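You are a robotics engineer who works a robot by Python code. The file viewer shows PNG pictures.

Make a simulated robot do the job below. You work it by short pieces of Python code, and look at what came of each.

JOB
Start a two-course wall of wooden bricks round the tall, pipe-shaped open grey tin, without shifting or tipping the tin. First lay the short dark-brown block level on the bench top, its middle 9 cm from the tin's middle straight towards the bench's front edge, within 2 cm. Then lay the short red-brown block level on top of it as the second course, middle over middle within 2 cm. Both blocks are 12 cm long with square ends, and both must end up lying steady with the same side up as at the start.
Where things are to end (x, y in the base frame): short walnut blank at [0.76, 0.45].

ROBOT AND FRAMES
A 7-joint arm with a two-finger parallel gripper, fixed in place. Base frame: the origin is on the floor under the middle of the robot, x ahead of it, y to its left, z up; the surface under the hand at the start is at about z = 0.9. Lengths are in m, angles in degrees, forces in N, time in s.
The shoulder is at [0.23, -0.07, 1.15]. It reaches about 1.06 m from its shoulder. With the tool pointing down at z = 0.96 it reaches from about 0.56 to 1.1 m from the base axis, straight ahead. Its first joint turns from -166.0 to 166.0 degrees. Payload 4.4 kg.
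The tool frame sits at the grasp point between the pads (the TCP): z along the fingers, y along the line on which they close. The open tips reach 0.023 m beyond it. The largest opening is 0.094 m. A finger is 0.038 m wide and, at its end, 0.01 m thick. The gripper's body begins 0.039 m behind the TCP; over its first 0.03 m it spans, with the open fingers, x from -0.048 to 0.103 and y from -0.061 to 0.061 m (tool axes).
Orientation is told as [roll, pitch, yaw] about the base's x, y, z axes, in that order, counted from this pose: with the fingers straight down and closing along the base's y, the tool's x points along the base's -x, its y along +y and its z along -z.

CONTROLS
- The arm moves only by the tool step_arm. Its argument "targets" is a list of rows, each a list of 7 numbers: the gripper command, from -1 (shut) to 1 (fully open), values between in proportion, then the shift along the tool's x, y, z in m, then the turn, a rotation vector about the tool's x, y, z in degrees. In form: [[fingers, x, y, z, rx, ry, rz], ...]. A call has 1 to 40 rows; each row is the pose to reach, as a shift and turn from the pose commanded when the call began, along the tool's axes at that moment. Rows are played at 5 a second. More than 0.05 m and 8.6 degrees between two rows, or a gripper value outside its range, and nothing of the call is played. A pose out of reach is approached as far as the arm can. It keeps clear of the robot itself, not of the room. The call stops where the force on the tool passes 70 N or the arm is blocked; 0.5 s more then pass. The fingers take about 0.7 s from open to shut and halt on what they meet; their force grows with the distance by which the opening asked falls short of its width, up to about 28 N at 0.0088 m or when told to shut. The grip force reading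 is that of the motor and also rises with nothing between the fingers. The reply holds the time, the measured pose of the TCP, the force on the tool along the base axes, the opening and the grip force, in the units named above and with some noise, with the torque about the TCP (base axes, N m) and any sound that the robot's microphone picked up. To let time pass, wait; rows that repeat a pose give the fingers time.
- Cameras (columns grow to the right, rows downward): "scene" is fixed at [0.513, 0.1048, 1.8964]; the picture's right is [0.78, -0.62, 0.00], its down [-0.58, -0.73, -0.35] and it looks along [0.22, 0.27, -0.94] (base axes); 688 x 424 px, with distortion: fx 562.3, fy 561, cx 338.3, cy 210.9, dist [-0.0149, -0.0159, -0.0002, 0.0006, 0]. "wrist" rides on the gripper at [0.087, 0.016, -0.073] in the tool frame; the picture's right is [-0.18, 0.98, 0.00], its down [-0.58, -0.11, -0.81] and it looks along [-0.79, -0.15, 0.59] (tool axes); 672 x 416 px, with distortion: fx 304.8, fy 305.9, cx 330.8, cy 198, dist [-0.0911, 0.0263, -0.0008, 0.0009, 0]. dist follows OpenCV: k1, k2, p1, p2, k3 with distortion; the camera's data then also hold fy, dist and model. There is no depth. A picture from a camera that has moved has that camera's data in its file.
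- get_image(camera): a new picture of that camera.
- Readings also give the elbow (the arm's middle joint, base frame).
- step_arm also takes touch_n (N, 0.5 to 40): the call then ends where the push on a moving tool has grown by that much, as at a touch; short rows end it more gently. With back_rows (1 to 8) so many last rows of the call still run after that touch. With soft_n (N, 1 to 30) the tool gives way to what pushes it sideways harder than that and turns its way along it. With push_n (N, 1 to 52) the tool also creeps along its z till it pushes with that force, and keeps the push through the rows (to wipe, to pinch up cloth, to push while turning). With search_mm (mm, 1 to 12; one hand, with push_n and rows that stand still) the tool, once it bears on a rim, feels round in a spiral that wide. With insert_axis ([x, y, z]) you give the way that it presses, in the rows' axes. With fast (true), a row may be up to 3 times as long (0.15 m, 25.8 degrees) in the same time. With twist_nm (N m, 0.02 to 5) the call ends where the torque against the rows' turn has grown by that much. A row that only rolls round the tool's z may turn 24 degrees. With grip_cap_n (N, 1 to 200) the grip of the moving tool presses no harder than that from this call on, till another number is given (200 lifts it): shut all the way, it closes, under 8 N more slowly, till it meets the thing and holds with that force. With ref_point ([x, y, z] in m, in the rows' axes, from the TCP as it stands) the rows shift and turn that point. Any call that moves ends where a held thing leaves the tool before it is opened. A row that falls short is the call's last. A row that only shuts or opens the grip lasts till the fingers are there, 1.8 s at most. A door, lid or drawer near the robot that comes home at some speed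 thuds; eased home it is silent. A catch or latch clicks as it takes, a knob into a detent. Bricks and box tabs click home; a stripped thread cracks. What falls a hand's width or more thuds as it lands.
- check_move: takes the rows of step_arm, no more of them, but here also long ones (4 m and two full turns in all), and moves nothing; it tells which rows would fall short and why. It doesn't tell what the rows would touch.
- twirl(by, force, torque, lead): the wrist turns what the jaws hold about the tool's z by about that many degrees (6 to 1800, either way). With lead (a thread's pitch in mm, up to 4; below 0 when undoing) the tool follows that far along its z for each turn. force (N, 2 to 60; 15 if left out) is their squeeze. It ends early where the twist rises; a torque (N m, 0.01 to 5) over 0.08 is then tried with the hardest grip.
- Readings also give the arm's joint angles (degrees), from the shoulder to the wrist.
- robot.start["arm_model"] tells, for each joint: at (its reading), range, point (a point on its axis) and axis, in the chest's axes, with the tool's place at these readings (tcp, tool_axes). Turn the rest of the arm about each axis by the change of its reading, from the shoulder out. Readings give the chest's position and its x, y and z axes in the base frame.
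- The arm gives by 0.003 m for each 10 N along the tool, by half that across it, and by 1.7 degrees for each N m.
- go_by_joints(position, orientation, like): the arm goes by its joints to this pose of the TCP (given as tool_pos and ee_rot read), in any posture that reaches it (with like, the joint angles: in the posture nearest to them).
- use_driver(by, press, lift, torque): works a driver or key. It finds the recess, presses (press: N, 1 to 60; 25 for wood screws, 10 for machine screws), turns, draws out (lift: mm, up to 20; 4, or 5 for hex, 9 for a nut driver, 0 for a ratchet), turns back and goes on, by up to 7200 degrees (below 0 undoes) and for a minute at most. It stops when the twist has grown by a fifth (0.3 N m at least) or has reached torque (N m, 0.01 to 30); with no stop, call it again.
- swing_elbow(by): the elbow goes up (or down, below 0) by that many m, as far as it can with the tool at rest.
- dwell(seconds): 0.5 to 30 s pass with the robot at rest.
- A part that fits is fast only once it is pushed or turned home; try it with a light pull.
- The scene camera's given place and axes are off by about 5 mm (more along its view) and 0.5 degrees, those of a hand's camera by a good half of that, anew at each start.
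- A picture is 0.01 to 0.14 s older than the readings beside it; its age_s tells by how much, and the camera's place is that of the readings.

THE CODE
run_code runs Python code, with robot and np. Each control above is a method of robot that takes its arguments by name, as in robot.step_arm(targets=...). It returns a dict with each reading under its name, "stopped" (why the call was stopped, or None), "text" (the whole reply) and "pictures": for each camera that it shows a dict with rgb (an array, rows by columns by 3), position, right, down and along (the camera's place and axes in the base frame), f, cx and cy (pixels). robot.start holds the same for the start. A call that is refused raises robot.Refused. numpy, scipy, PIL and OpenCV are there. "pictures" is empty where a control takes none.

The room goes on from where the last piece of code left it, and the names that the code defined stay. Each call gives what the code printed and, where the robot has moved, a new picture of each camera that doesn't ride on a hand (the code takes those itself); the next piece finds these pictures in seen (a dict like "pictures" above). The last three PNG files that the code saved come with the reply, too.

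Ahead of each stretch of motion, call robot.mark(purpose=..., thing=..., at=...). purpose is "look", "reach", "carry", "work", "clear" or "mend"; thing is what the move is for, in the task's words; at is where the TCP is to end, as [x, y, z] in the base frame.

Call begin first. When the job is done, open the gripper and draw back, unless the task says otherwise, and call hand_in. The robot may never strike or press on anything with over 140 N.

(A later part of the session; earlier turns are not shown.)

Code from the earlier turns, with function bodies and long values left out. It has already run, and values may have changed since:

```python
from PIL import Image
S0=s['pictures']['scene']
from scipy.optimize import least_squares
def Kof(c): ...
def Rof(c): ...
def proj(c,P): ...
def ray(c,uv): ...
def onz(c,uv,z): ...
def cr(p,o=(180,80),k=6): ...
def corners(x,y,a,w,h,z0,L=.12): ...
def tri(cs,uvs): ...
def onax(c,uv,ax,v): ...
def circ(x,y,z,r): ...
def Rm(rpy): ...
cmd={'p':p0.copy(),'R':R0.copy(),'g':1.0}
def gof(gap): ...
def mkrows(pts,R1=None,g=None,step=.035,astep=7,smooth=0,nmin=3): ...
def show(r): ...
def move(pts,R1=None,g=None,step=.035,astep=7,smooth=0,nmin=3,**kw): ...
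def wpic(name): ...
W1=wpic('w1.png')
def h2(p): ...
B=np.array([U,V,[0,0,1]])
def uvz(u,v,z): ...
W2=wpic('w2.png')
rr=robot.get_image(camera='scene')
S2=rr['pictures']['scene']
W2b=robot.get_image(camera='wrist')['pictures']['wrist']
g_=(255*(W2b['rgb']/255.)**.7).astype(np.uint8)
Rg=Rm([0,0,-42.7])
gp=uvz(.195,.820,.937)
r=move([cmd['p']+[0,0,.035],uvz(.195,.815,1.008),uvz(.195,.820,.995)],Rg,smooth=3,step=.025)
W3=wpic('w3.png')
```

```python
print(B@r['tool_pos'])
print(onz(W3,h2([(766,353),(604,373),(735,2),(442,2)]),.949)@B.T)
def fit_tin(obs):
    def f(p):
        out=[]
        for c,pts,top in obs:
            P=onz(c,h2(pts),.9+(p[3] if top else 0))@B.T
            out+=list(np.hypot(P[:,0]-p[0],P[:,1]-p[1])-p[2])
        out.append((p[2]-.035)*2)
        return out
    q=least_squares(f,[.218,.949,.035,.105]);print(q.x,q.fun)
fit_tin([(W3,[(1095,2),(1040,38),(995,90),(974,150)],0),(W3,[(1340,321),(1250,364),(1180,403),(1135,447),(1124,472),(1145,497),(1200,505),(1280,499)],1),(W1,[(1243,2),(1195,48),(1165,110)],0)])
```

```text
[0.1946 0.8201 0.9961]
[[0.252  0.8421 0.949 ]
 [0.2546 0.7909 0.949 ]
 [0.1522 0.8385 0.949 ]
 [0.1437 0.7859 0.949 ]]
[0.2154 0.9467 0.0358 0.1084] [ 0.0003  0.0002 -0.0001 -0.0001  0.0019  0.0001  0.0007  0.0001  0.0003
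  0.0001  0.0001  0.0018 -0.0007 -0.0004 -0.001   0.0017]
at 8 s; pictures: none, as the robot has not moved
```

```python
gp=uvz(.194,.818,.937);Rg=Rm([0,0,-42.5])
robot.mark(purpose='reach',thing='short dark-brown block',at=gp.tolist())
r=move([gp],Rg,step=.02,touch_n=8)
W4=wpic('w4.png')
print(proj(W4,[uvz(.252,.8421,.949),uvz(.2546,.7909,.949)])*2)
```

```text
time_s: 10.3
tool_pos: [0.7132, 0.4427, 0.9388]
ee_rot: [-0.5, -0.2, -42.4]
force: [0.4, -0.4, -0.9]
torque: [-0.03, 0.01, -0.04]
finger_gap: 0.081
grasp_force: 0.1
joint angles: [-50.9, 53.2, -6.4, 85.2, 7.2, 42.4, 84.1]
elbow: [0.483, 0.2369, 1.3967]
joints allow a turn about the tool's z of: [120.0, -300.0]
chest position: [0.232, 0.0005, 1.1483]
chest axes: [[1.0, 0.0, -0.0014], [0.0, 1.0, -0.0007], [0.0014, 0.0007, 1.0]]
stops so far: 1, the hardest at 72 N
[[795.3655 532.3764]
 [598.719  546.1073]]
at 10 s; pictures: scene, w4.png
```

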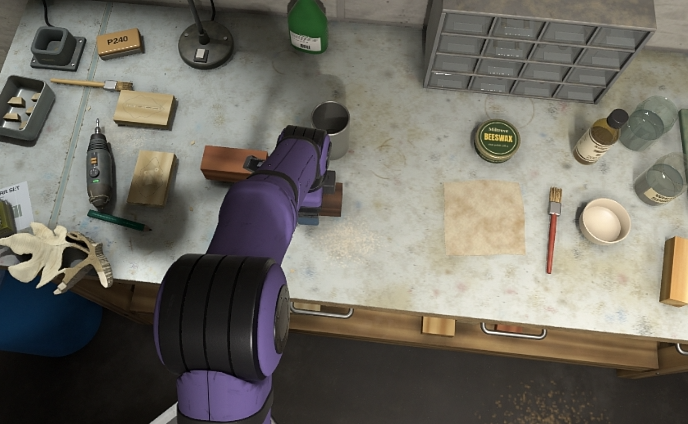

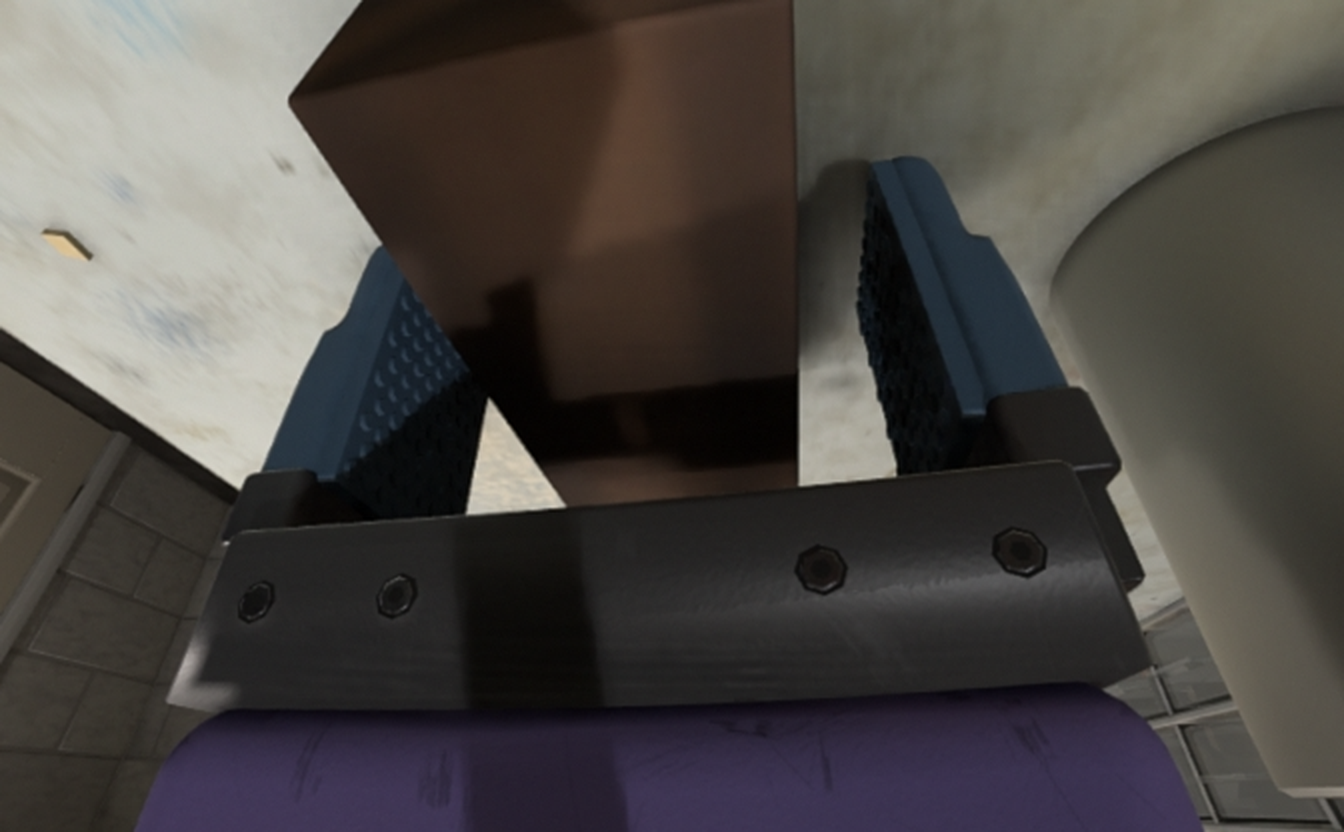

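```python
r=robot.step_arm(targets=[[-1,0,0,0,0,0,0]]);cmd['g']=-1;print(r['text'])
W5=wpic('w5.png');print(B@r['tool_pos'])
fit_tin([(W3,[(1095,2),(1040,38),(995,90),(974,150)],0),(W3,[(1340,321),(1250,364),(1180,403),(1135,447),(1124,472),(1145,497),(1200,505),(1280,499)],1),(W4,[(1335,109),(1240,129),(1150,178),(1085,230),(1052,290)],0)])
print(onz(W4,h2([(289,100),(567,507),(798,485),(793,2)]),.949)@B.T)
```

```text
time_s: 11.3
tool_pos: [0.7135, 0.4431, 0.9387]
ee_rot: [-0.6, -0.2, -42.4]
force: [0.5, 0.1, 0.4]
mean force: [0.09, -0.05, 0.39]
torque: [0.15, 0.07, -0.01]
finger_gap: 0.0498
grasp_force: 28.0
joint angles: [-50.9, 53.3, -6.4, 85.1, 7.2, 42.6, 84.1]
elbow: [0.483, 0.2369, 1.3967]
joints allow a turn about the tool's z of: [120.0, -300.0]
chest position: [0.232, 0.0005, 1.1483]
chest axes: [[1.0, 0.0, -0.0014], [0.0, 1.0, -0.0007], [0.0014, 0.0007, 1.0]]
stops so far: 1, the hardest at 72 N
[0.1941 0.8172 0.9387]
[0.2156 0.9467 0.0359 0.1083] [ 0.0005  0.0003 -0.     -0.0001  0.0019  0.0001  0.0007  0.0001  0.0002
 -0.     -0.      0.0017  0.0002 -0.     -0.0013 -0.0005 -0.0003  0.0017]
[[0.1313 0.7848 0.949 ]
 [0.2303 0.7888 0.949 ]
 [0.226  0.8416 0.949 ]
 [0.1298 0.8379 0.949 ]]
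at 11 s; pictures: scene, w5.png
```

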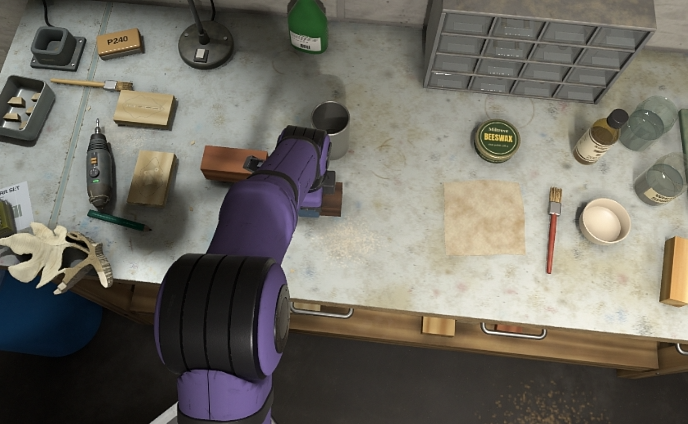

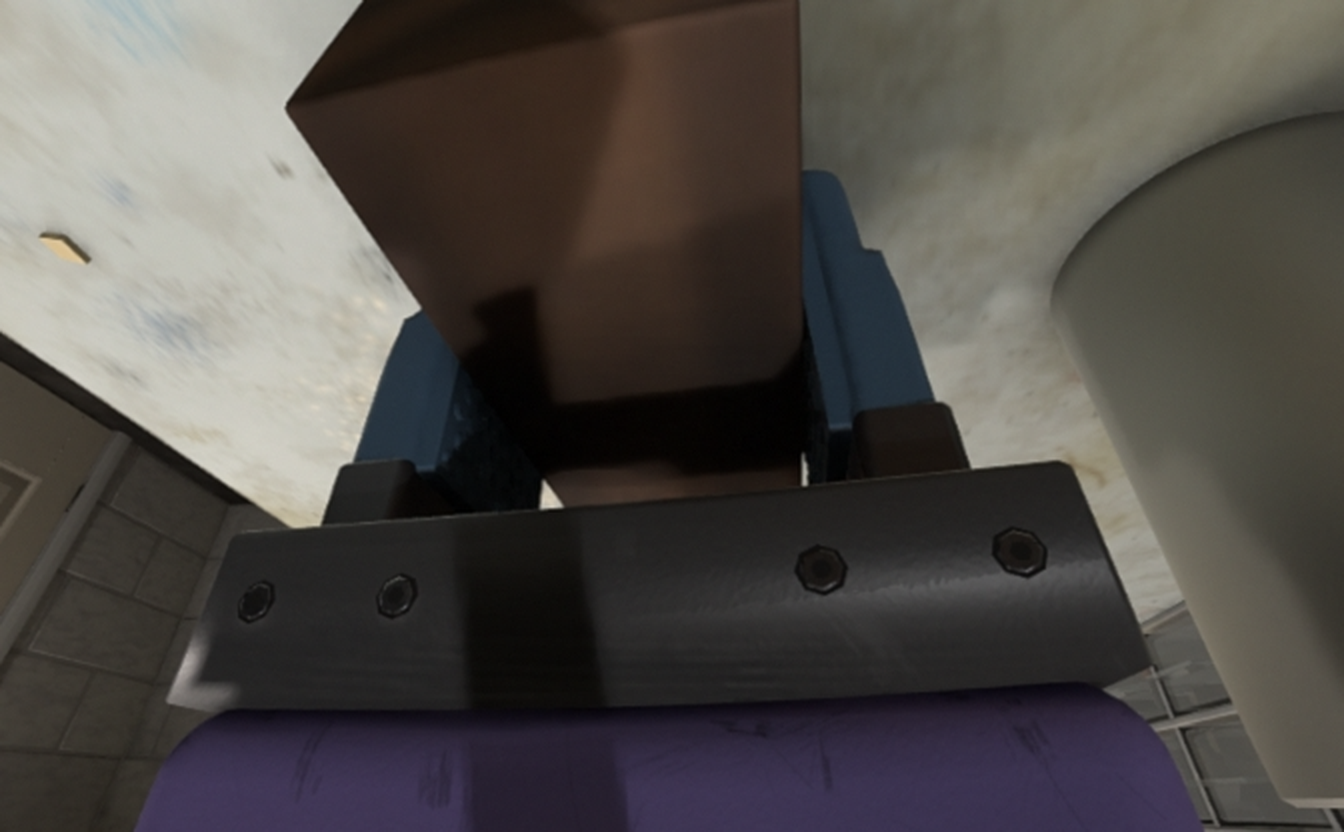

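```python
Rp=Rm([0,0,-44.8]);tp=uvz(.2195,.8525,.937);print(tp)
robot.mark(purpose='carry',thing='short dark-brown block',at=tp.tolist())
r=move([gp+[0,0,.024],tp+[0,0,.024],tp+[0,0,.009]],Rp,smooth=3,step=.015)
W6=wpic('w6.png');print(B@r['tool_pos'])
```

```text
[0.7565 0.4502 0.937 ]
time_s: 13.2
tool_pos: [0.7558, 0.4494, 0.9463]
ee_rot: [-0.6, 0.1, -45.0]
force: [0.8, -0.7, -2.3]
torque: [-0.01, -0.01, 0.01]
finger_gap: 0.0498
grasp_force: 27.7
joint angles: [-48.9, 55.9, -7.1, 77.6, 7.9, 47.4, 84.4]
elbow: [0.5, 0.2363, 1.378]
joints allow a turn about the tool's z of: [120.0, -300.0]
chest position: [0.2321, 0.0006, 1.1483]
chest axes: [[1.0, 0.0, -0.0015], [0.0, 1.0, -0.0008], [0.0015, 0.0008, 1.0]]
stops so far: 1, the hardest at 72 N
[0.2196 0.8514 0.9463]
at 13 s; pictures: scene, w6.png
```

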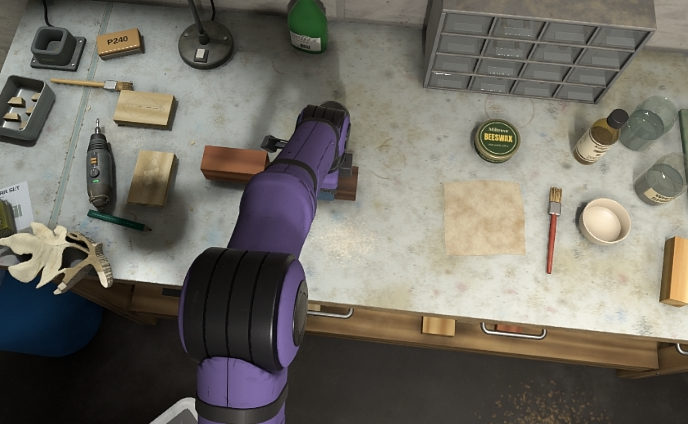

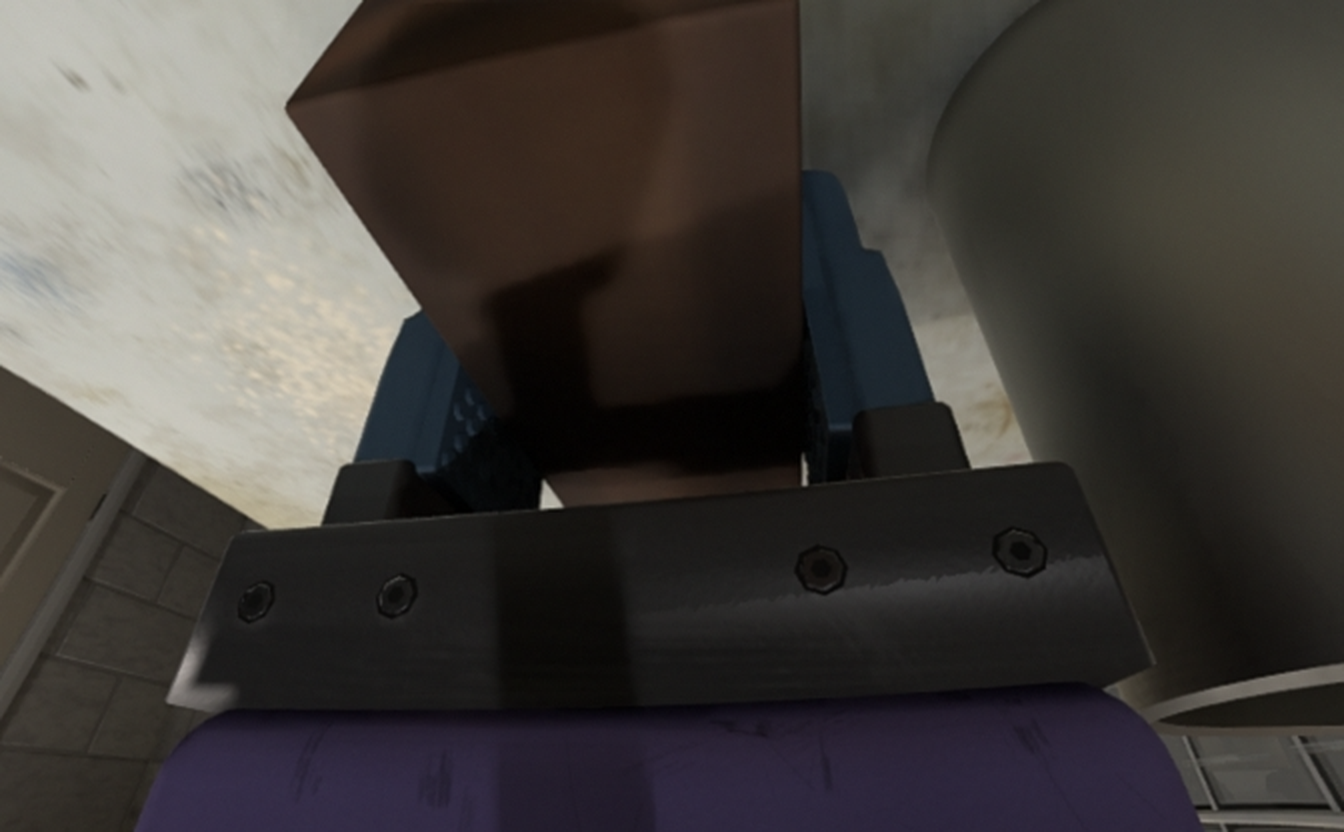

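```python
P=onz(W6,h2([(1038,2),(985,50),(945,110),(928,175)]),.9)@B.T;res=np.hypot(P[:,0]-.2156,P[:,1]-.9467)-.0359;print(res)
P=onz(W6,h2([(1340,664),(1240,682),(1150,706),(1240,735)]),1.0083)@B.T;print(P,np.hypot(P[:,0]-.2156,P[:,1]-.9467)-.0359)
if np.abs(res).max()<.003:
    r=move([uvz(.2195,.8535,.934)],step=.003,touch_n=4)
    W7=wpic('w7.png');print(B@r['tool_pos'])
```

```text
[-0.0001 -0.     -0.0001  0.0001]
[[0.2017 0.9203 1.0083]
 [0.2097 0.9161 1.0083]
 [0.2242 0.9134 1.0083]
 [0.2661 0.9469 1.0083]] [-0.0061 -0.0047 -0.0015  0.0146]
time_s: 15.1
tool_pos: [0.7576, 0.4503, 0.9379]
ee_rot: [-0.3, -0.1, -44.8]
force: [0.9, -1.0, -0.8]
torque: [0.02, -0.03, 0.03]
finger_gap: 0.0498
grasp_force: 28.0
joint angles: [-48.9, 56.7, -7.1, 77.2, 7.9, 46.9, 84.5]
elbow: [0.5061, 0.2377, 1.3722]
joints allow a turn about the tool's z of: [120.0, -300.0]
chest position: [0.232, 0.0005, 1.1483]
chest axes: [[1.0, 0.0, -0.0014], [0.0, 1.0, -0.0007], [0.0014, 0.0007, 1.0]]
stops so far: 1, the hardest at 72 N
stopped in row 7: the force on the tool changed by as much as was asked; the commanded pose now lies on the row's line, as far along as the tool got
[0.2203 0.8534 0.9379]
at 15 s; pictures: scene, w7.png
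```

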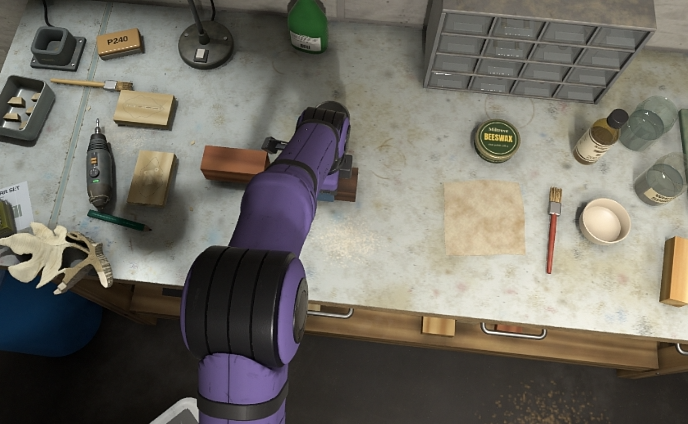

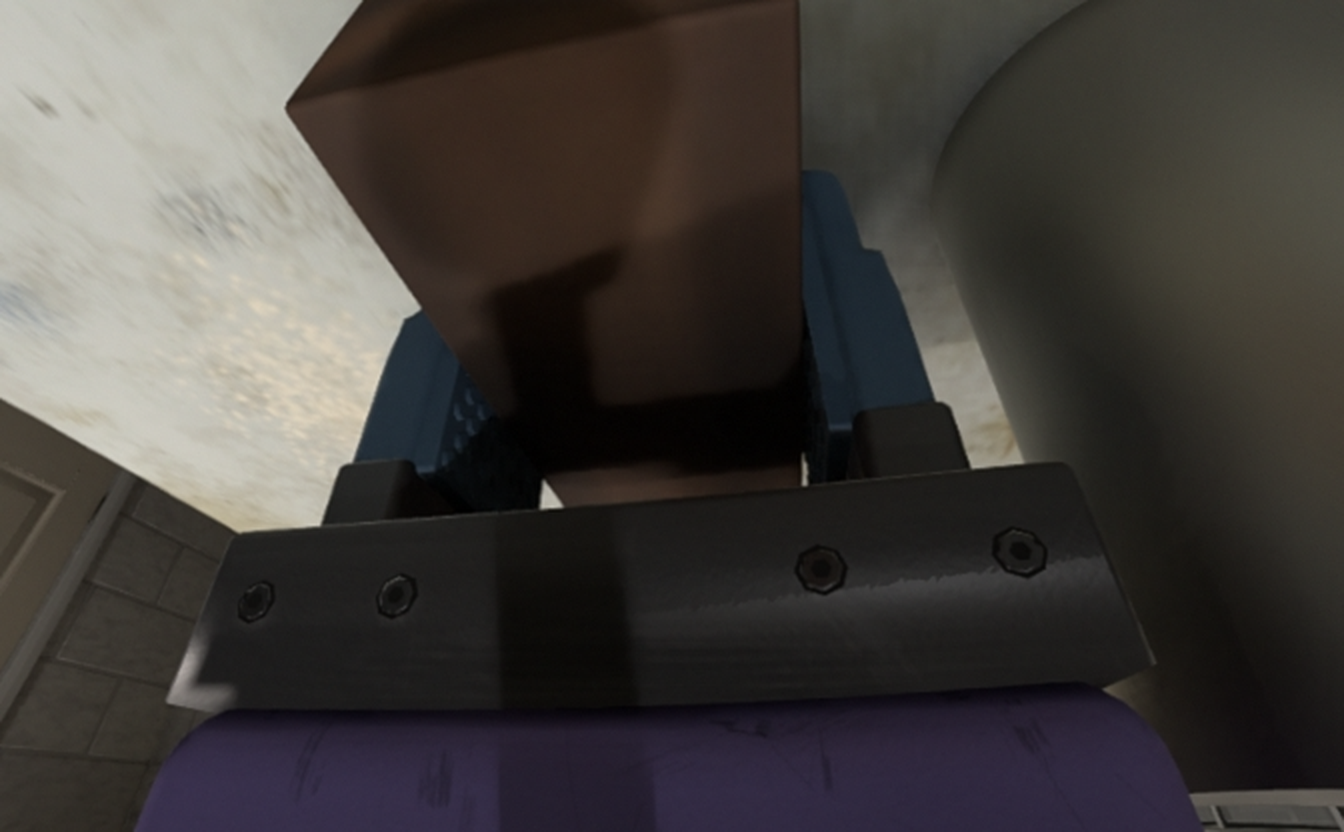

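```python
placed=np.array(r['tool_pos'])
robot.mark(purpose='clear',thing='short dark-brown block',at=(placed+[0,0,.06]).tolist())
r=robot.step_arm(targets=[[gof(.064),0,0,0,0,0,0]]);cmd['g']=gof(.064);show(r)
if r['finger_gap']>.058:
    pre=uvz(.044,.869,.997)
    robot.mark(purpose='reach',thing='short red-brown block',at=uvz(.044,.869,.937).tolist())
    rows,p,R1,g=mkrows([placed+[0,0,.05],placed+[0,0,.09],uvz(.12,.855,1.035),uvz(.044,.869,1.03),pre],Rp,smooth=3,step=.035)
    ro=np.array(rows);us=(cmd['p']+ro[:,1:4]@cmd['R'].T)@B.T
    ro[:,0]=gof(.064)+(gof(.084)-gof(.064))*np.clip((.16-us[:,0])/.09,0,1)
    print(np.c_[us,ro[:,0]])
    r=robot.step_arm(targets=ro.tolist());print(r['text']);cmd.update(p=p,R=R1,g=gof(.084))
    W8=wpic('w8.png');print(B@r['tool_pos'])
```

```text
{'stopped': None, 'time_s': 15.7, 'tool_pos': [0.756, 0.4508, 0.9372], 'ee_rot': [-0.4, -0.1, -44.8], 'force': [0.4, 0.8, -0.2], 'torque': [-0.01, -0.02, 0.0], 'finger_gap': 0.0636, 'grasp_force': 0.0, 'joint angles': [-49.0, 56.7, -7.1, 77.4, 7.9, 46.8, 84.5]}
[[0.2203 0.8534 0.9426 0.3617]
 [0.2203 0.8534 0.9559 0.3617]
 [0.2203 0.8534 0.976  0.3617]
 [0.2203 0.8534 1.0016 0.3617]
 [0.2064 0.8536 1.0244 0.3617]
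 [0.1756 0.8541 1.0311 0.3617]
 [0.1432 0.8551 1.033  0.4413]
 [0.1116 0.8577 1.0335 0.5906]
 [0.0825 0.8619 1.0325 0.728 ]
 [0.0578 0.8665 1.0283 0.7872]
 [0.0447 0.8689 1.0149 0.7872]
 [0.044  0.869  1.0017 0.7872]
 [0.044  0.869  0.997  0.7872]]
time_s: 18.7
tool_pos: [0.6429, 0.5858, 0.9962]
ee_rot: [-0.7, -0.1, -45.0]
force: [-1.0, 0.2, 0.4]
torque: [-0.02, 0.0, -0.04]
finger_gap: 0.084
grasp_force: 0.0
joint angles: [-62.1, 56.4, -7.9, 68.3, 7.8, 56.4, 98.2]
elbow: [0.4279, 0.2921, 1.3734]
joints allow a turn about the tool's z of: [100.0, -310.0]
chest position: [0.2318, 0.0008, 1.1483]
chest axes: [[1.0, 0.0001, -0.0013], [-0.0002, 1.0, -0.0009], [0.0013, 0.0009, 1.0]]
stops so far: 1, the hardest at 72 N
[0.0434 0.8687 0.9962]
at 19 s; pictures: scene, w8.png
```

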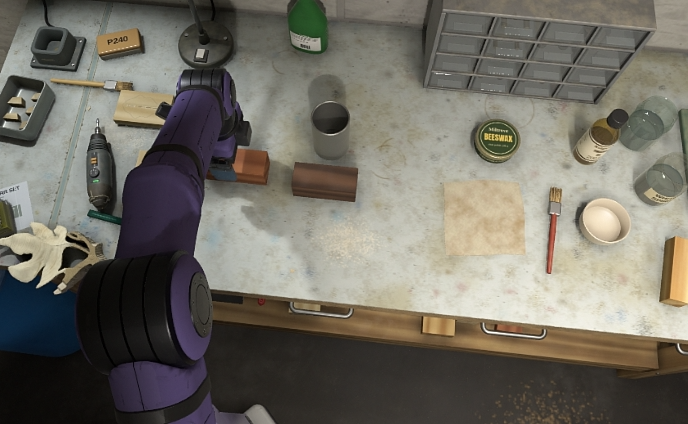

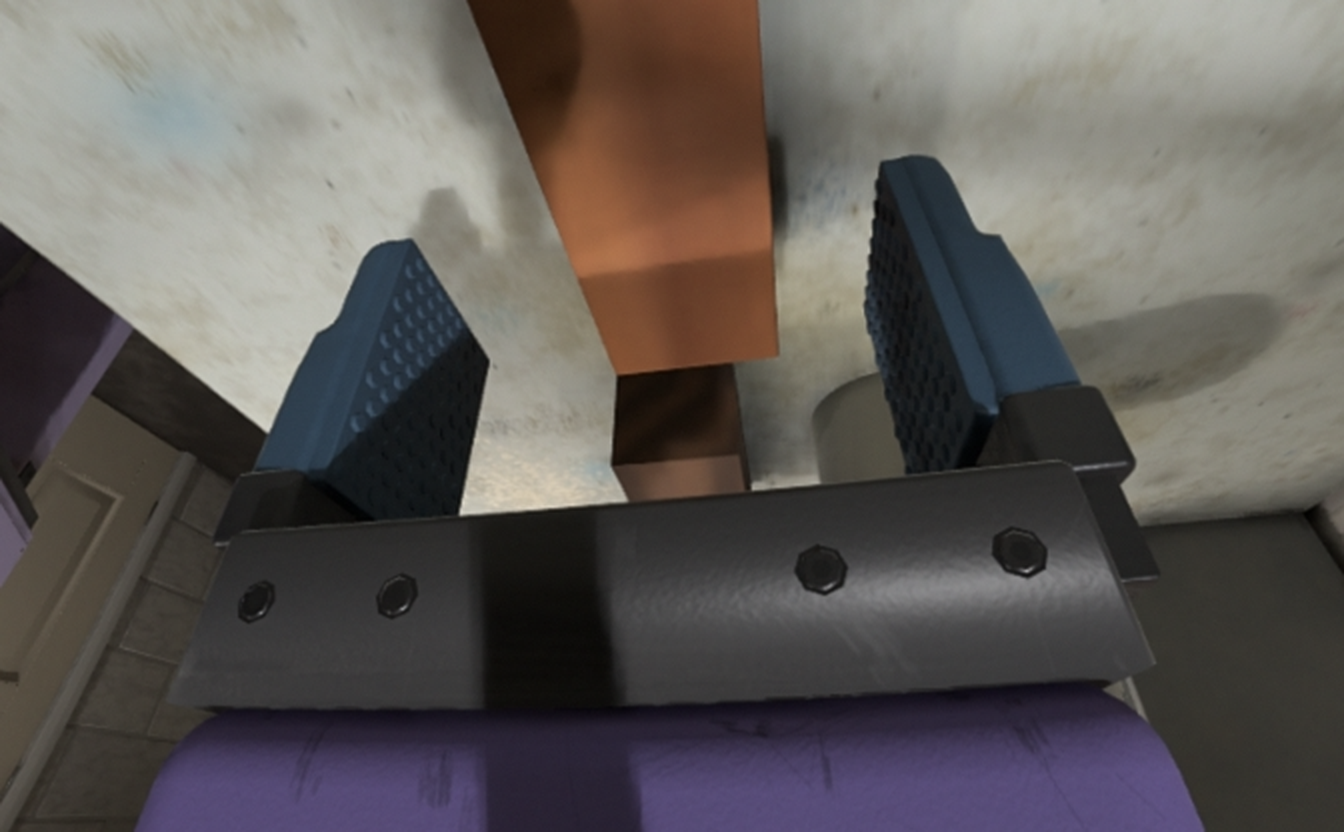

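```python
S3=seen['scene']
P=onz(W8,h2([(779,355),(617,375),(757,2),(468,2)]),.949)@B.T;print(P)
uc=P[:2,0].mean()-.2533+.194;vc=P[:,1].mean()+.003;print(uc,vc)
gp=uvz(uc,vc,.937)
robot.mark(purpose='reach',thing='short red-brown block',at=gp.tolist())
r=move([gp],Rp,step=.02,touch_n=8)
W9=wpic('w9.png');print(B@r['tool_pos'])
Image.fromarray(S3['rgb'][80:280,180:380]).resize((1200,1200),Image.BICUBIC).save('s3c.png')
```

```text
[[ 0.1035  0.8933  0.949 ]
 [ 0.1046  0.8416  0.949 ]
 [ 0.002   0.8935  0.949 ]
 [-0.0081  0.8415  0.949 ]]
0.04475002259409566 0.8704667262685724
time_s: 21.5
tool_pos: [0.6441, 0.5851, 0.9347]
ee_rot: [-0.7, -0.1, -45.0]
force: [-0.3, -0.2, 0.0]
torque: [0.02, 0.02, -0.06]
finger_gap: 0.084
grasp_force: 0.0
joint angles: [-61.8, 61.0, -7.5, 68.0, 8.3, 52.1, 97.9]
elbow: [0.4386, 0.304, 1.3395]
joints allow a turn about the tool's z of: [100.0, -310.0]
chest position: [0.2319, 0.0008, 1.1483]
chest axes: [[1.0, 0.0, -0.0013], [0.0, 1.0, -0.0009], [0.0013, 0.0009, 1.0]]
stops so far: 1, the hardest at 72 N
[0.0448 0.869  0.9347]
at 22 s; pictures: scene, w9.png, s3c.png
```

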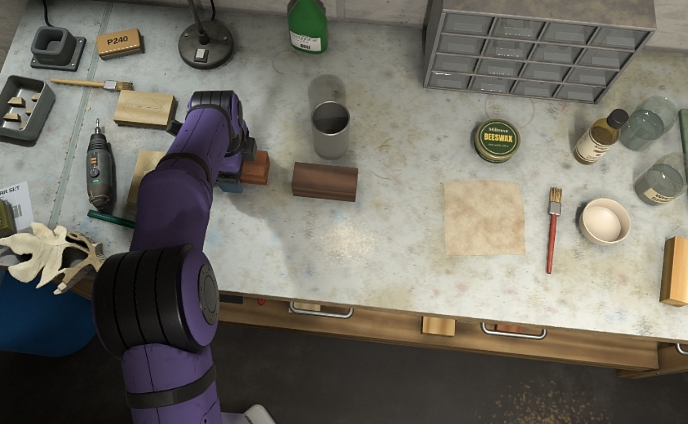

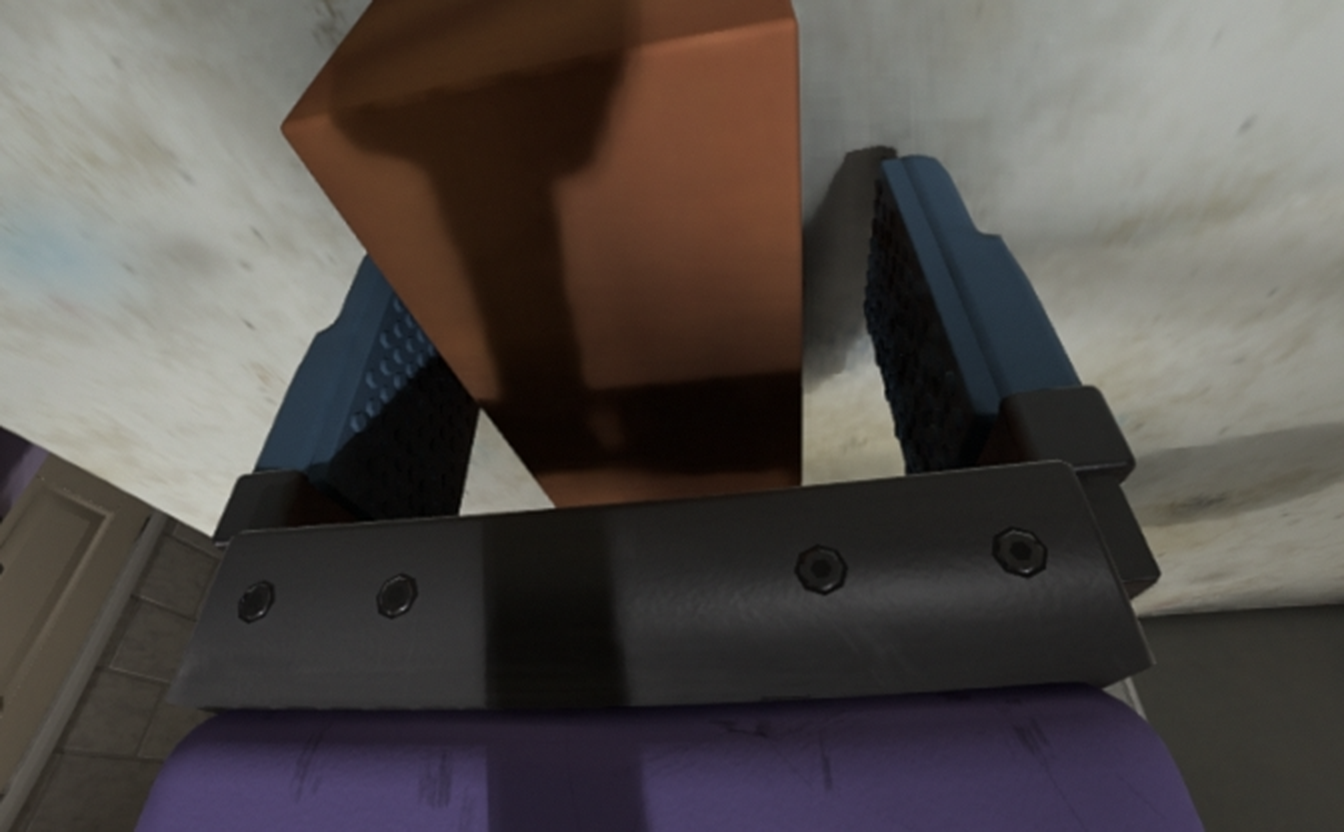

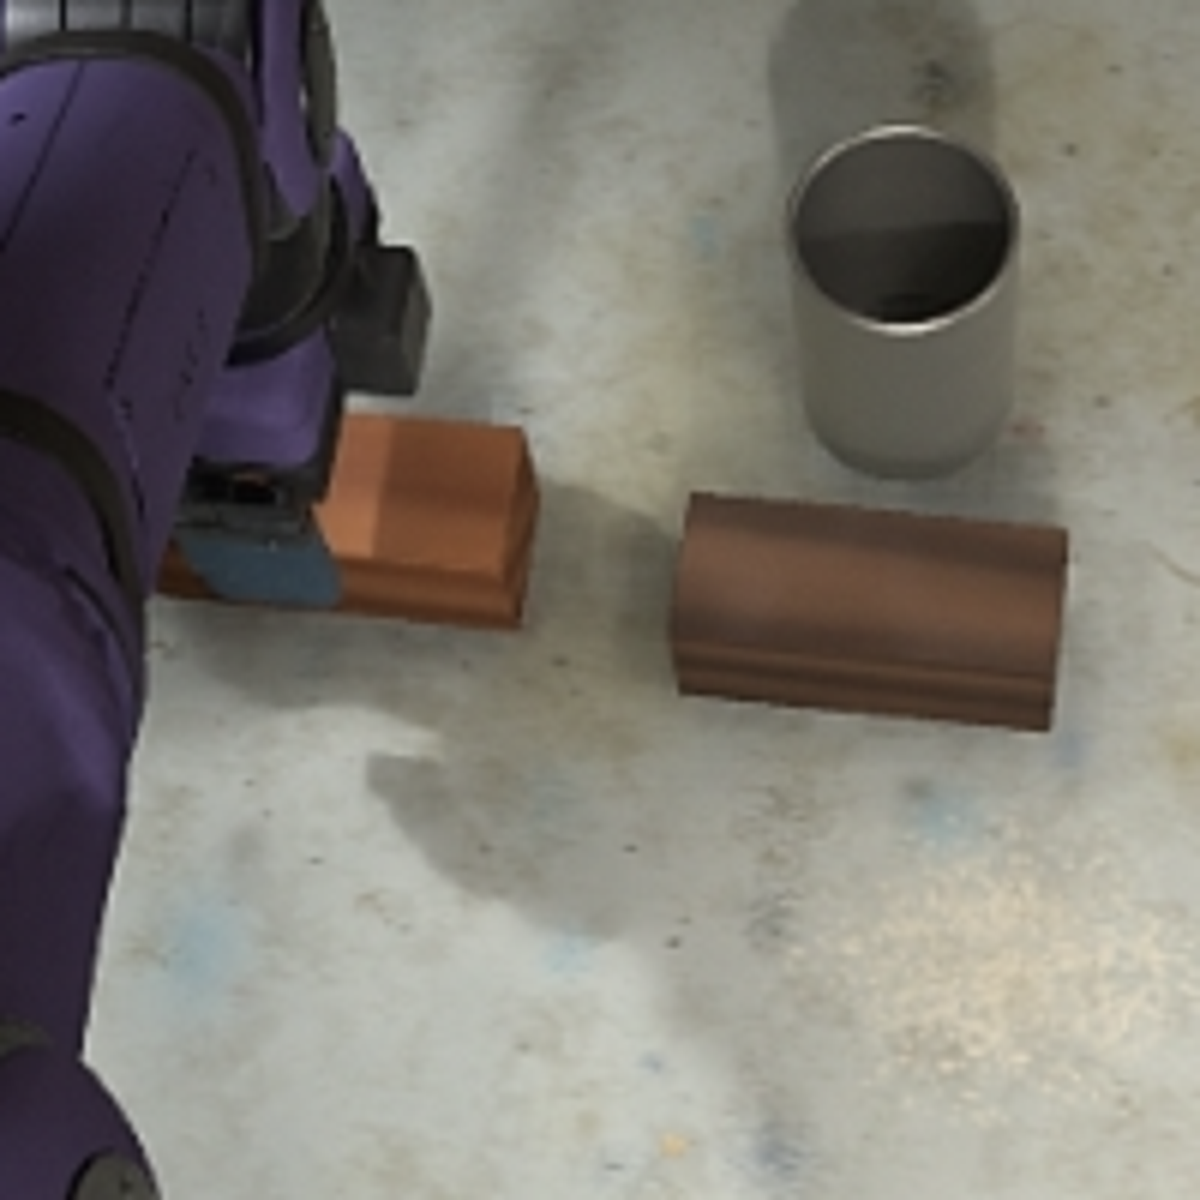

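```python
D=onz(S3,cr([(692,492),(1068,529),(1056,675),(670,636)]),.946)@B.T;print(D,D.mean(0),B@[.822,.5158,0])
r=robot.step_arm(targets=[[-1,0,0,0,0,0,0]]);cmd['g']=-1;show(r)
zg=r['tool_pos'][2]
if .045<r['finger_gap']<.054:
    tp=uvz(.2195,.8535,zg+.05)
    robot.mark(purpose='carry',thing='short red-brown block',at=tp.tolist())
    r=move([gp+[0,0,.05],gp+[0,0,.088],uvz(.13,.8535,1.025),tp+[0,0,.04],tp+[0,0,.012]],Rp,smooth=3,step=.03)
    W10=wpic('w10.png');print(B@r['tool_pos'])
```

```text
[[0.1603 0.8766 0.946 ]
 [0.2778 0.8768 0.946 ]
 [0.2789 0.8277 0.946 ]
 [0.1603 0.8276 0.946 ]] [0.2193 0.8522 0.946 ] [0.2198 0.9452 0.    ]
{'stopped': None, 'time_s': 22.6, 'tool_pos': [0.6434, 0.5862, 0.9369], 'ee_rot': [-0.3, 0.0, -45.1], 'force': [-0.4, 0.5, 1.1], 'torque': [0.05, -0.06, 0.0], 'finger_gap': 0.0498, 'grasp_force': 28.0, 'joint angles': [-61.8, 60.8, -7.6, 68.4, 8.3, 51.6, 97.8]}
time_s: 25.9
tool_pos: [0.7556, 0.452, 0.9981]
ee_rot: [-0.4, -0.1, -44.8]
force: [0.1, 0.7, -1.5]
torque: [-0.01, -0.02, 0.02]
finger_gap: 0.0498
grasp_force: 27.7
joint angles: [-49.5, 52.1, -8.0, 77.3, 7.9, 51.5, 84.6]
elbow: [0.4879, 0.2272, 1.4034]
joints allow a turn about the tool's z of: [110.0, -300.0]
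chest position: [0.232, 0.0005, 1.1483]
chest axes: [[1.0, -0.0001, -0.0014], [0.0001, 1.0, -0.0007], [0.0014, 0.0007, 1.0]]
stops so far: 1, the hardest at 72 N
[0.2177 0.8531 0.9981]
at 26 s; pictures: scene, w10.png
```

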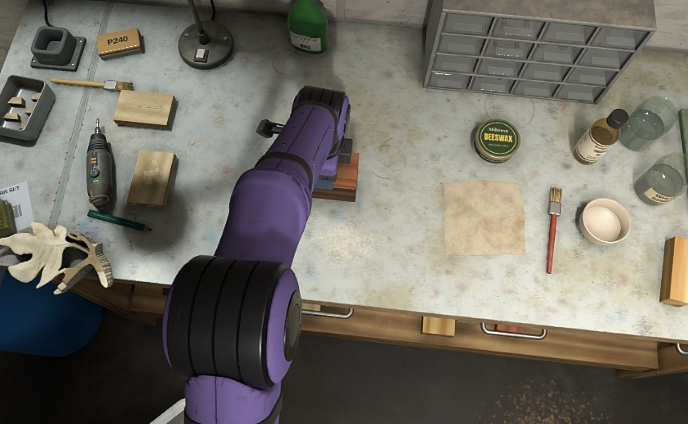

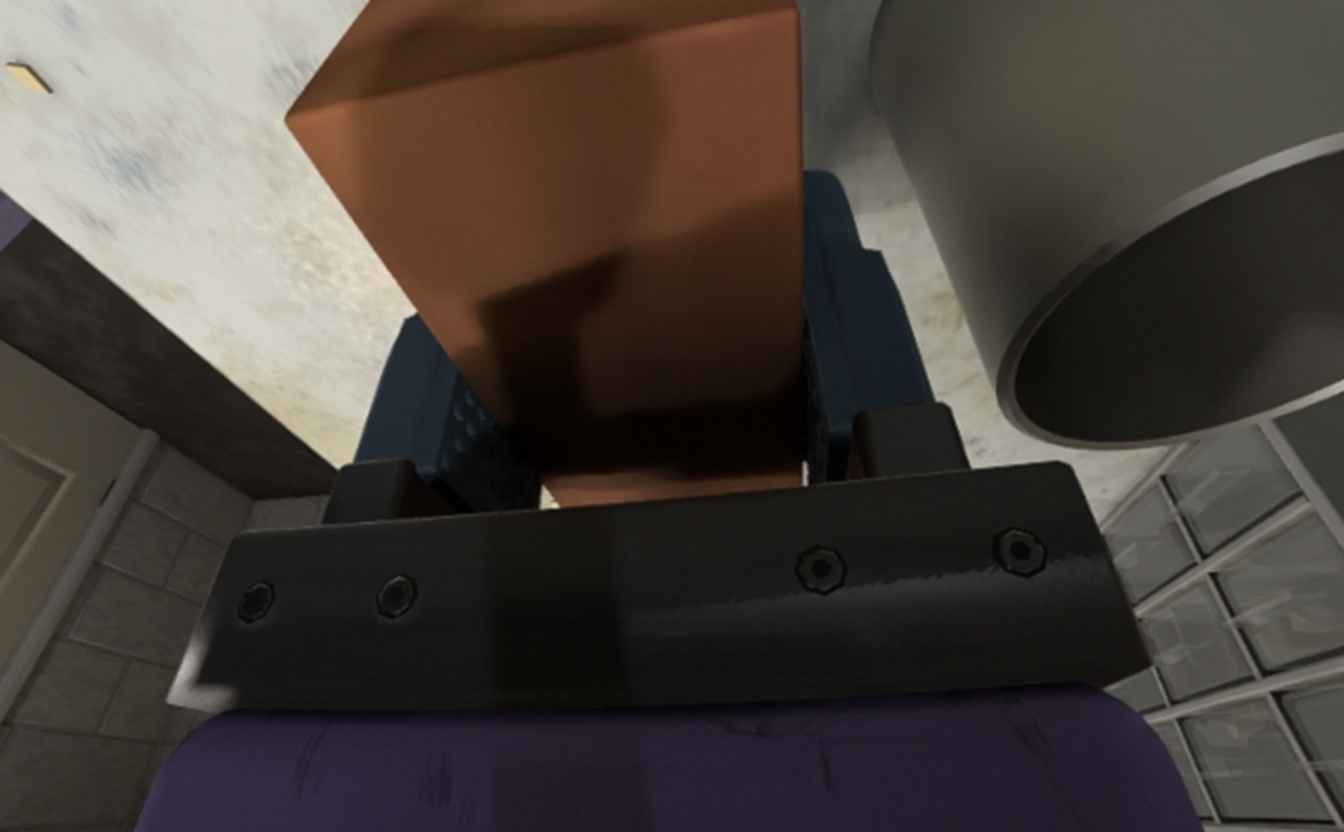

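```python
r=move([uvz(.220,.8535,zg+.05-.005)],step=.0035,touch_n=4)
print(B@r['tool_pos'])
S4=robot.get_image(camera='scene')['pictures']['scene']
Image.fromarray(S4['rgb'][80:280,180:380]).resize((1200,1200),Image.BICUBIC).save('s4c.png')
```

```text
time_s: 27.9
tool_pos: [0.7573, 0.4513, 0.9874]
ee_rot: [-0.4, -0.1, -44.8]
force: [-0.1, 0.8, -2.1]
torque: [-0.01, 0.02, 0.03]
finger_gap: 0.0498
grasp_force: 28.1
joint angles: [-49.4, 53.0, -7.9, 77.3, 8.0, 50.6, 84.5]
elbow: [0.4938, 0.2292, 1.3979]
joints allow a turn about the tool's z of: [110.0, -300.0]
chest position: [0.232, 0.0005, 1.1483]
chest axes: [[1.0, 0.0, -0.0014], [0.0, 1.0, -0.0007], [0.0014, 0.0007, 1.0]]
stops so far: 1, the hardest at 72 N
stopped in row 8: the force on the tool changed by as much as was asked; the commanded pose now lies on the row's line, as far along as the tool got
[0.2194 0.8538 0.9874]
at 28 s; pictures: scene, s4c.png
```

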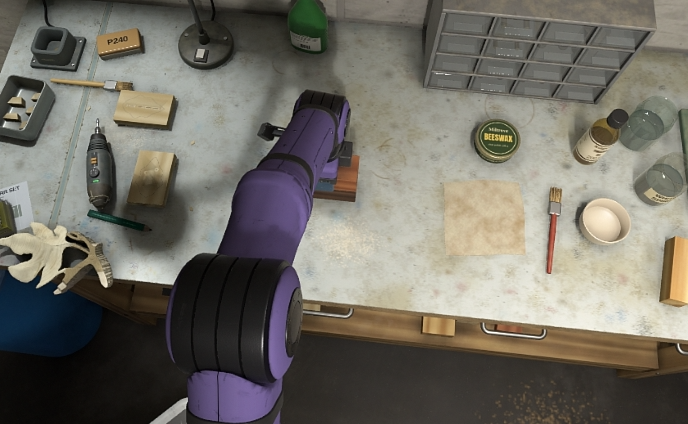

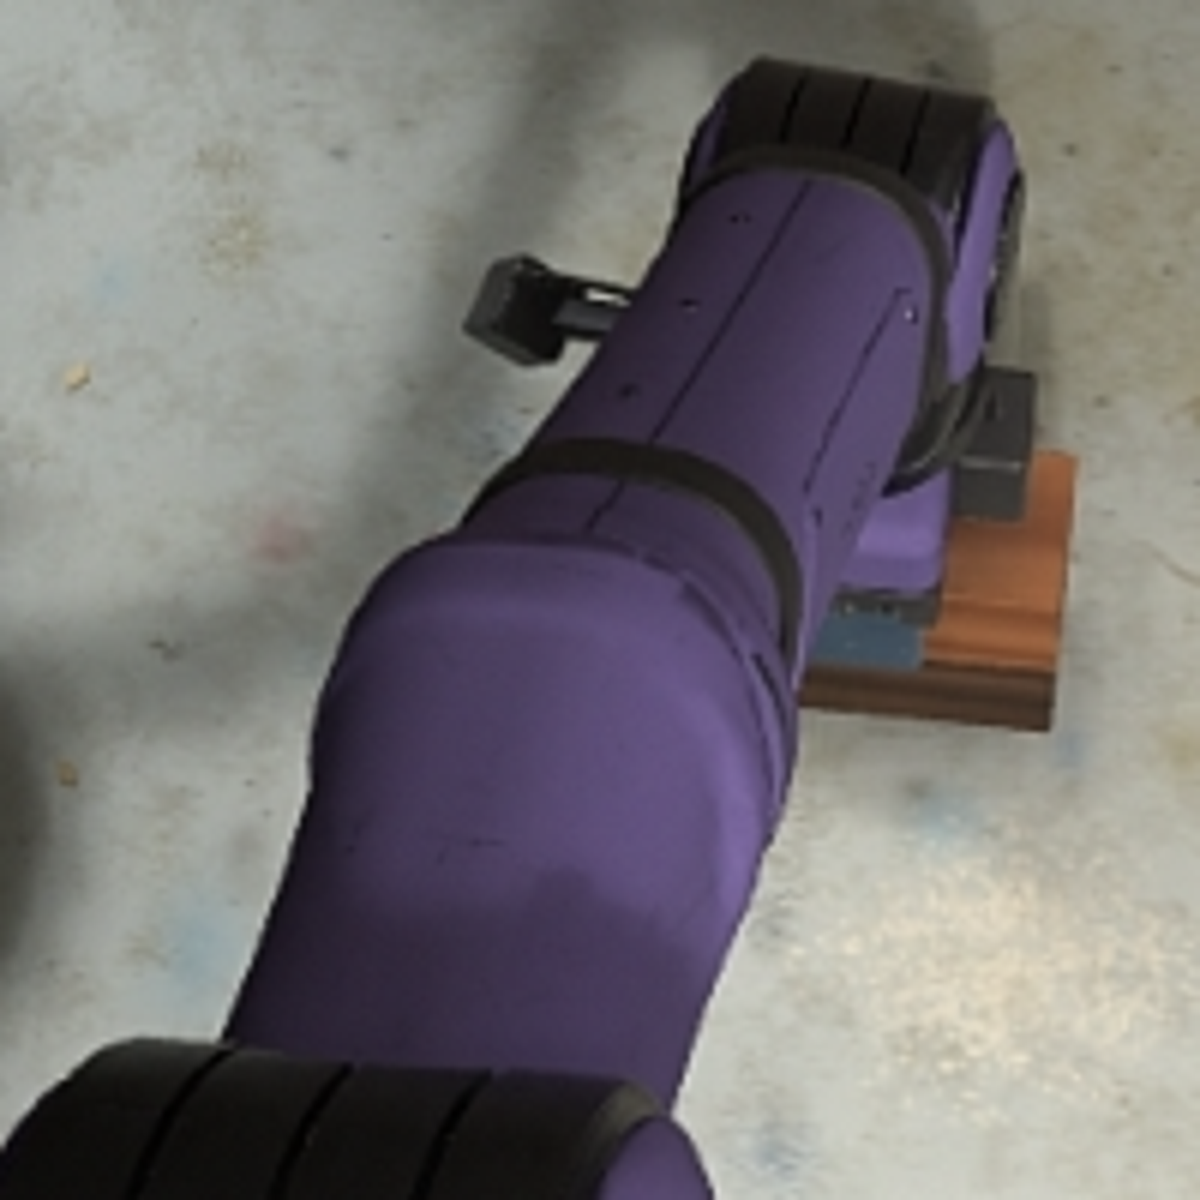

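```python
placed2=np.array(r['tool_pos']);end=np.array([.755,.29,1.13])
robot.mark(purpose='clear',thing='short red-brown block',at=end.tolist())
r=robot.step_arm(targets=[[gof(.064),0,0,0,0,0,0]]);cmd['g']=gof(.064);show(r)
if r['finger_gap']>.058:
    rows,p,R1,g=mkrows([placed2+[0,0,.06],placed2+[0,0,.125],end],Rp,smooth=3,step=.035)
    ro=np.array(rows);zs=(cmd['p']+ro[:,1:4]@cmd['R'].T)[:,2]
    ro[:,0]=gof(.064)+(1-gof(.064))*np.clip((zs-1.06)/.06,0,1)
    r=robot.step_arm(targets=ro.tolist());print(r['text']);cmd.update(p=p,R=R1,g=1.)
S5=robot.get_image(camera='scene')['pictures']['scene']
Image.fromarray(S5['rgb'][80:280,180:380]).resize((1200,1200),Image.BICUBIC).save('s5c.png')
Image.fromarray(S5['rgb']).resize((1376,848),Image.LANCZOS).save('s5.png')
```

```text
{'stopped': None, 'time_s': 28.4, 'tool_pos': [0.7561, 0.4493, 0.9868], 'ee_rot': [-0.4, -0.1, -44.8], 'force': [0.5, 0.1, -0.6], 'torque': [0.04, -0.02, 0.02], 'finger_gap': 0.0639, 'grasp_force': 0.1, 'joint angles': [-49.4, 52.9, -7.9, 77.4, 8.0, 50.5, 84.4]}
time_s: 31.3
tool_pos: [0.7547, 0.2895, 1.1305]
ee_rot: [-0.5, -0.1, -45.0]
force: [-0.6, 0.5, -0.3]
torque: [-0.04, -0.05, 0.0]
finger_gap: 0.0932
grasp_force: 0.0
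joint angles: [-41.8, 32.0, -10.0, 95.5, 6.3, 53.4, 74.4]
elbow: [0.4454, 0.1113, 1.5218]
joints allow a turn about the tool's z of: [140.0, -300.0]
chest position: [0.2319, 0.0001, 1.1483]
chest axes: [[1.0, -0.0001, -0.0013], [0.0001, 1.0, -0.0004], [0.0013, 0.0004, 1.0]]
stops so far: 1, the hardest at 72 N
at 31 s; pictures: scene, s5c.png, s5.png
```

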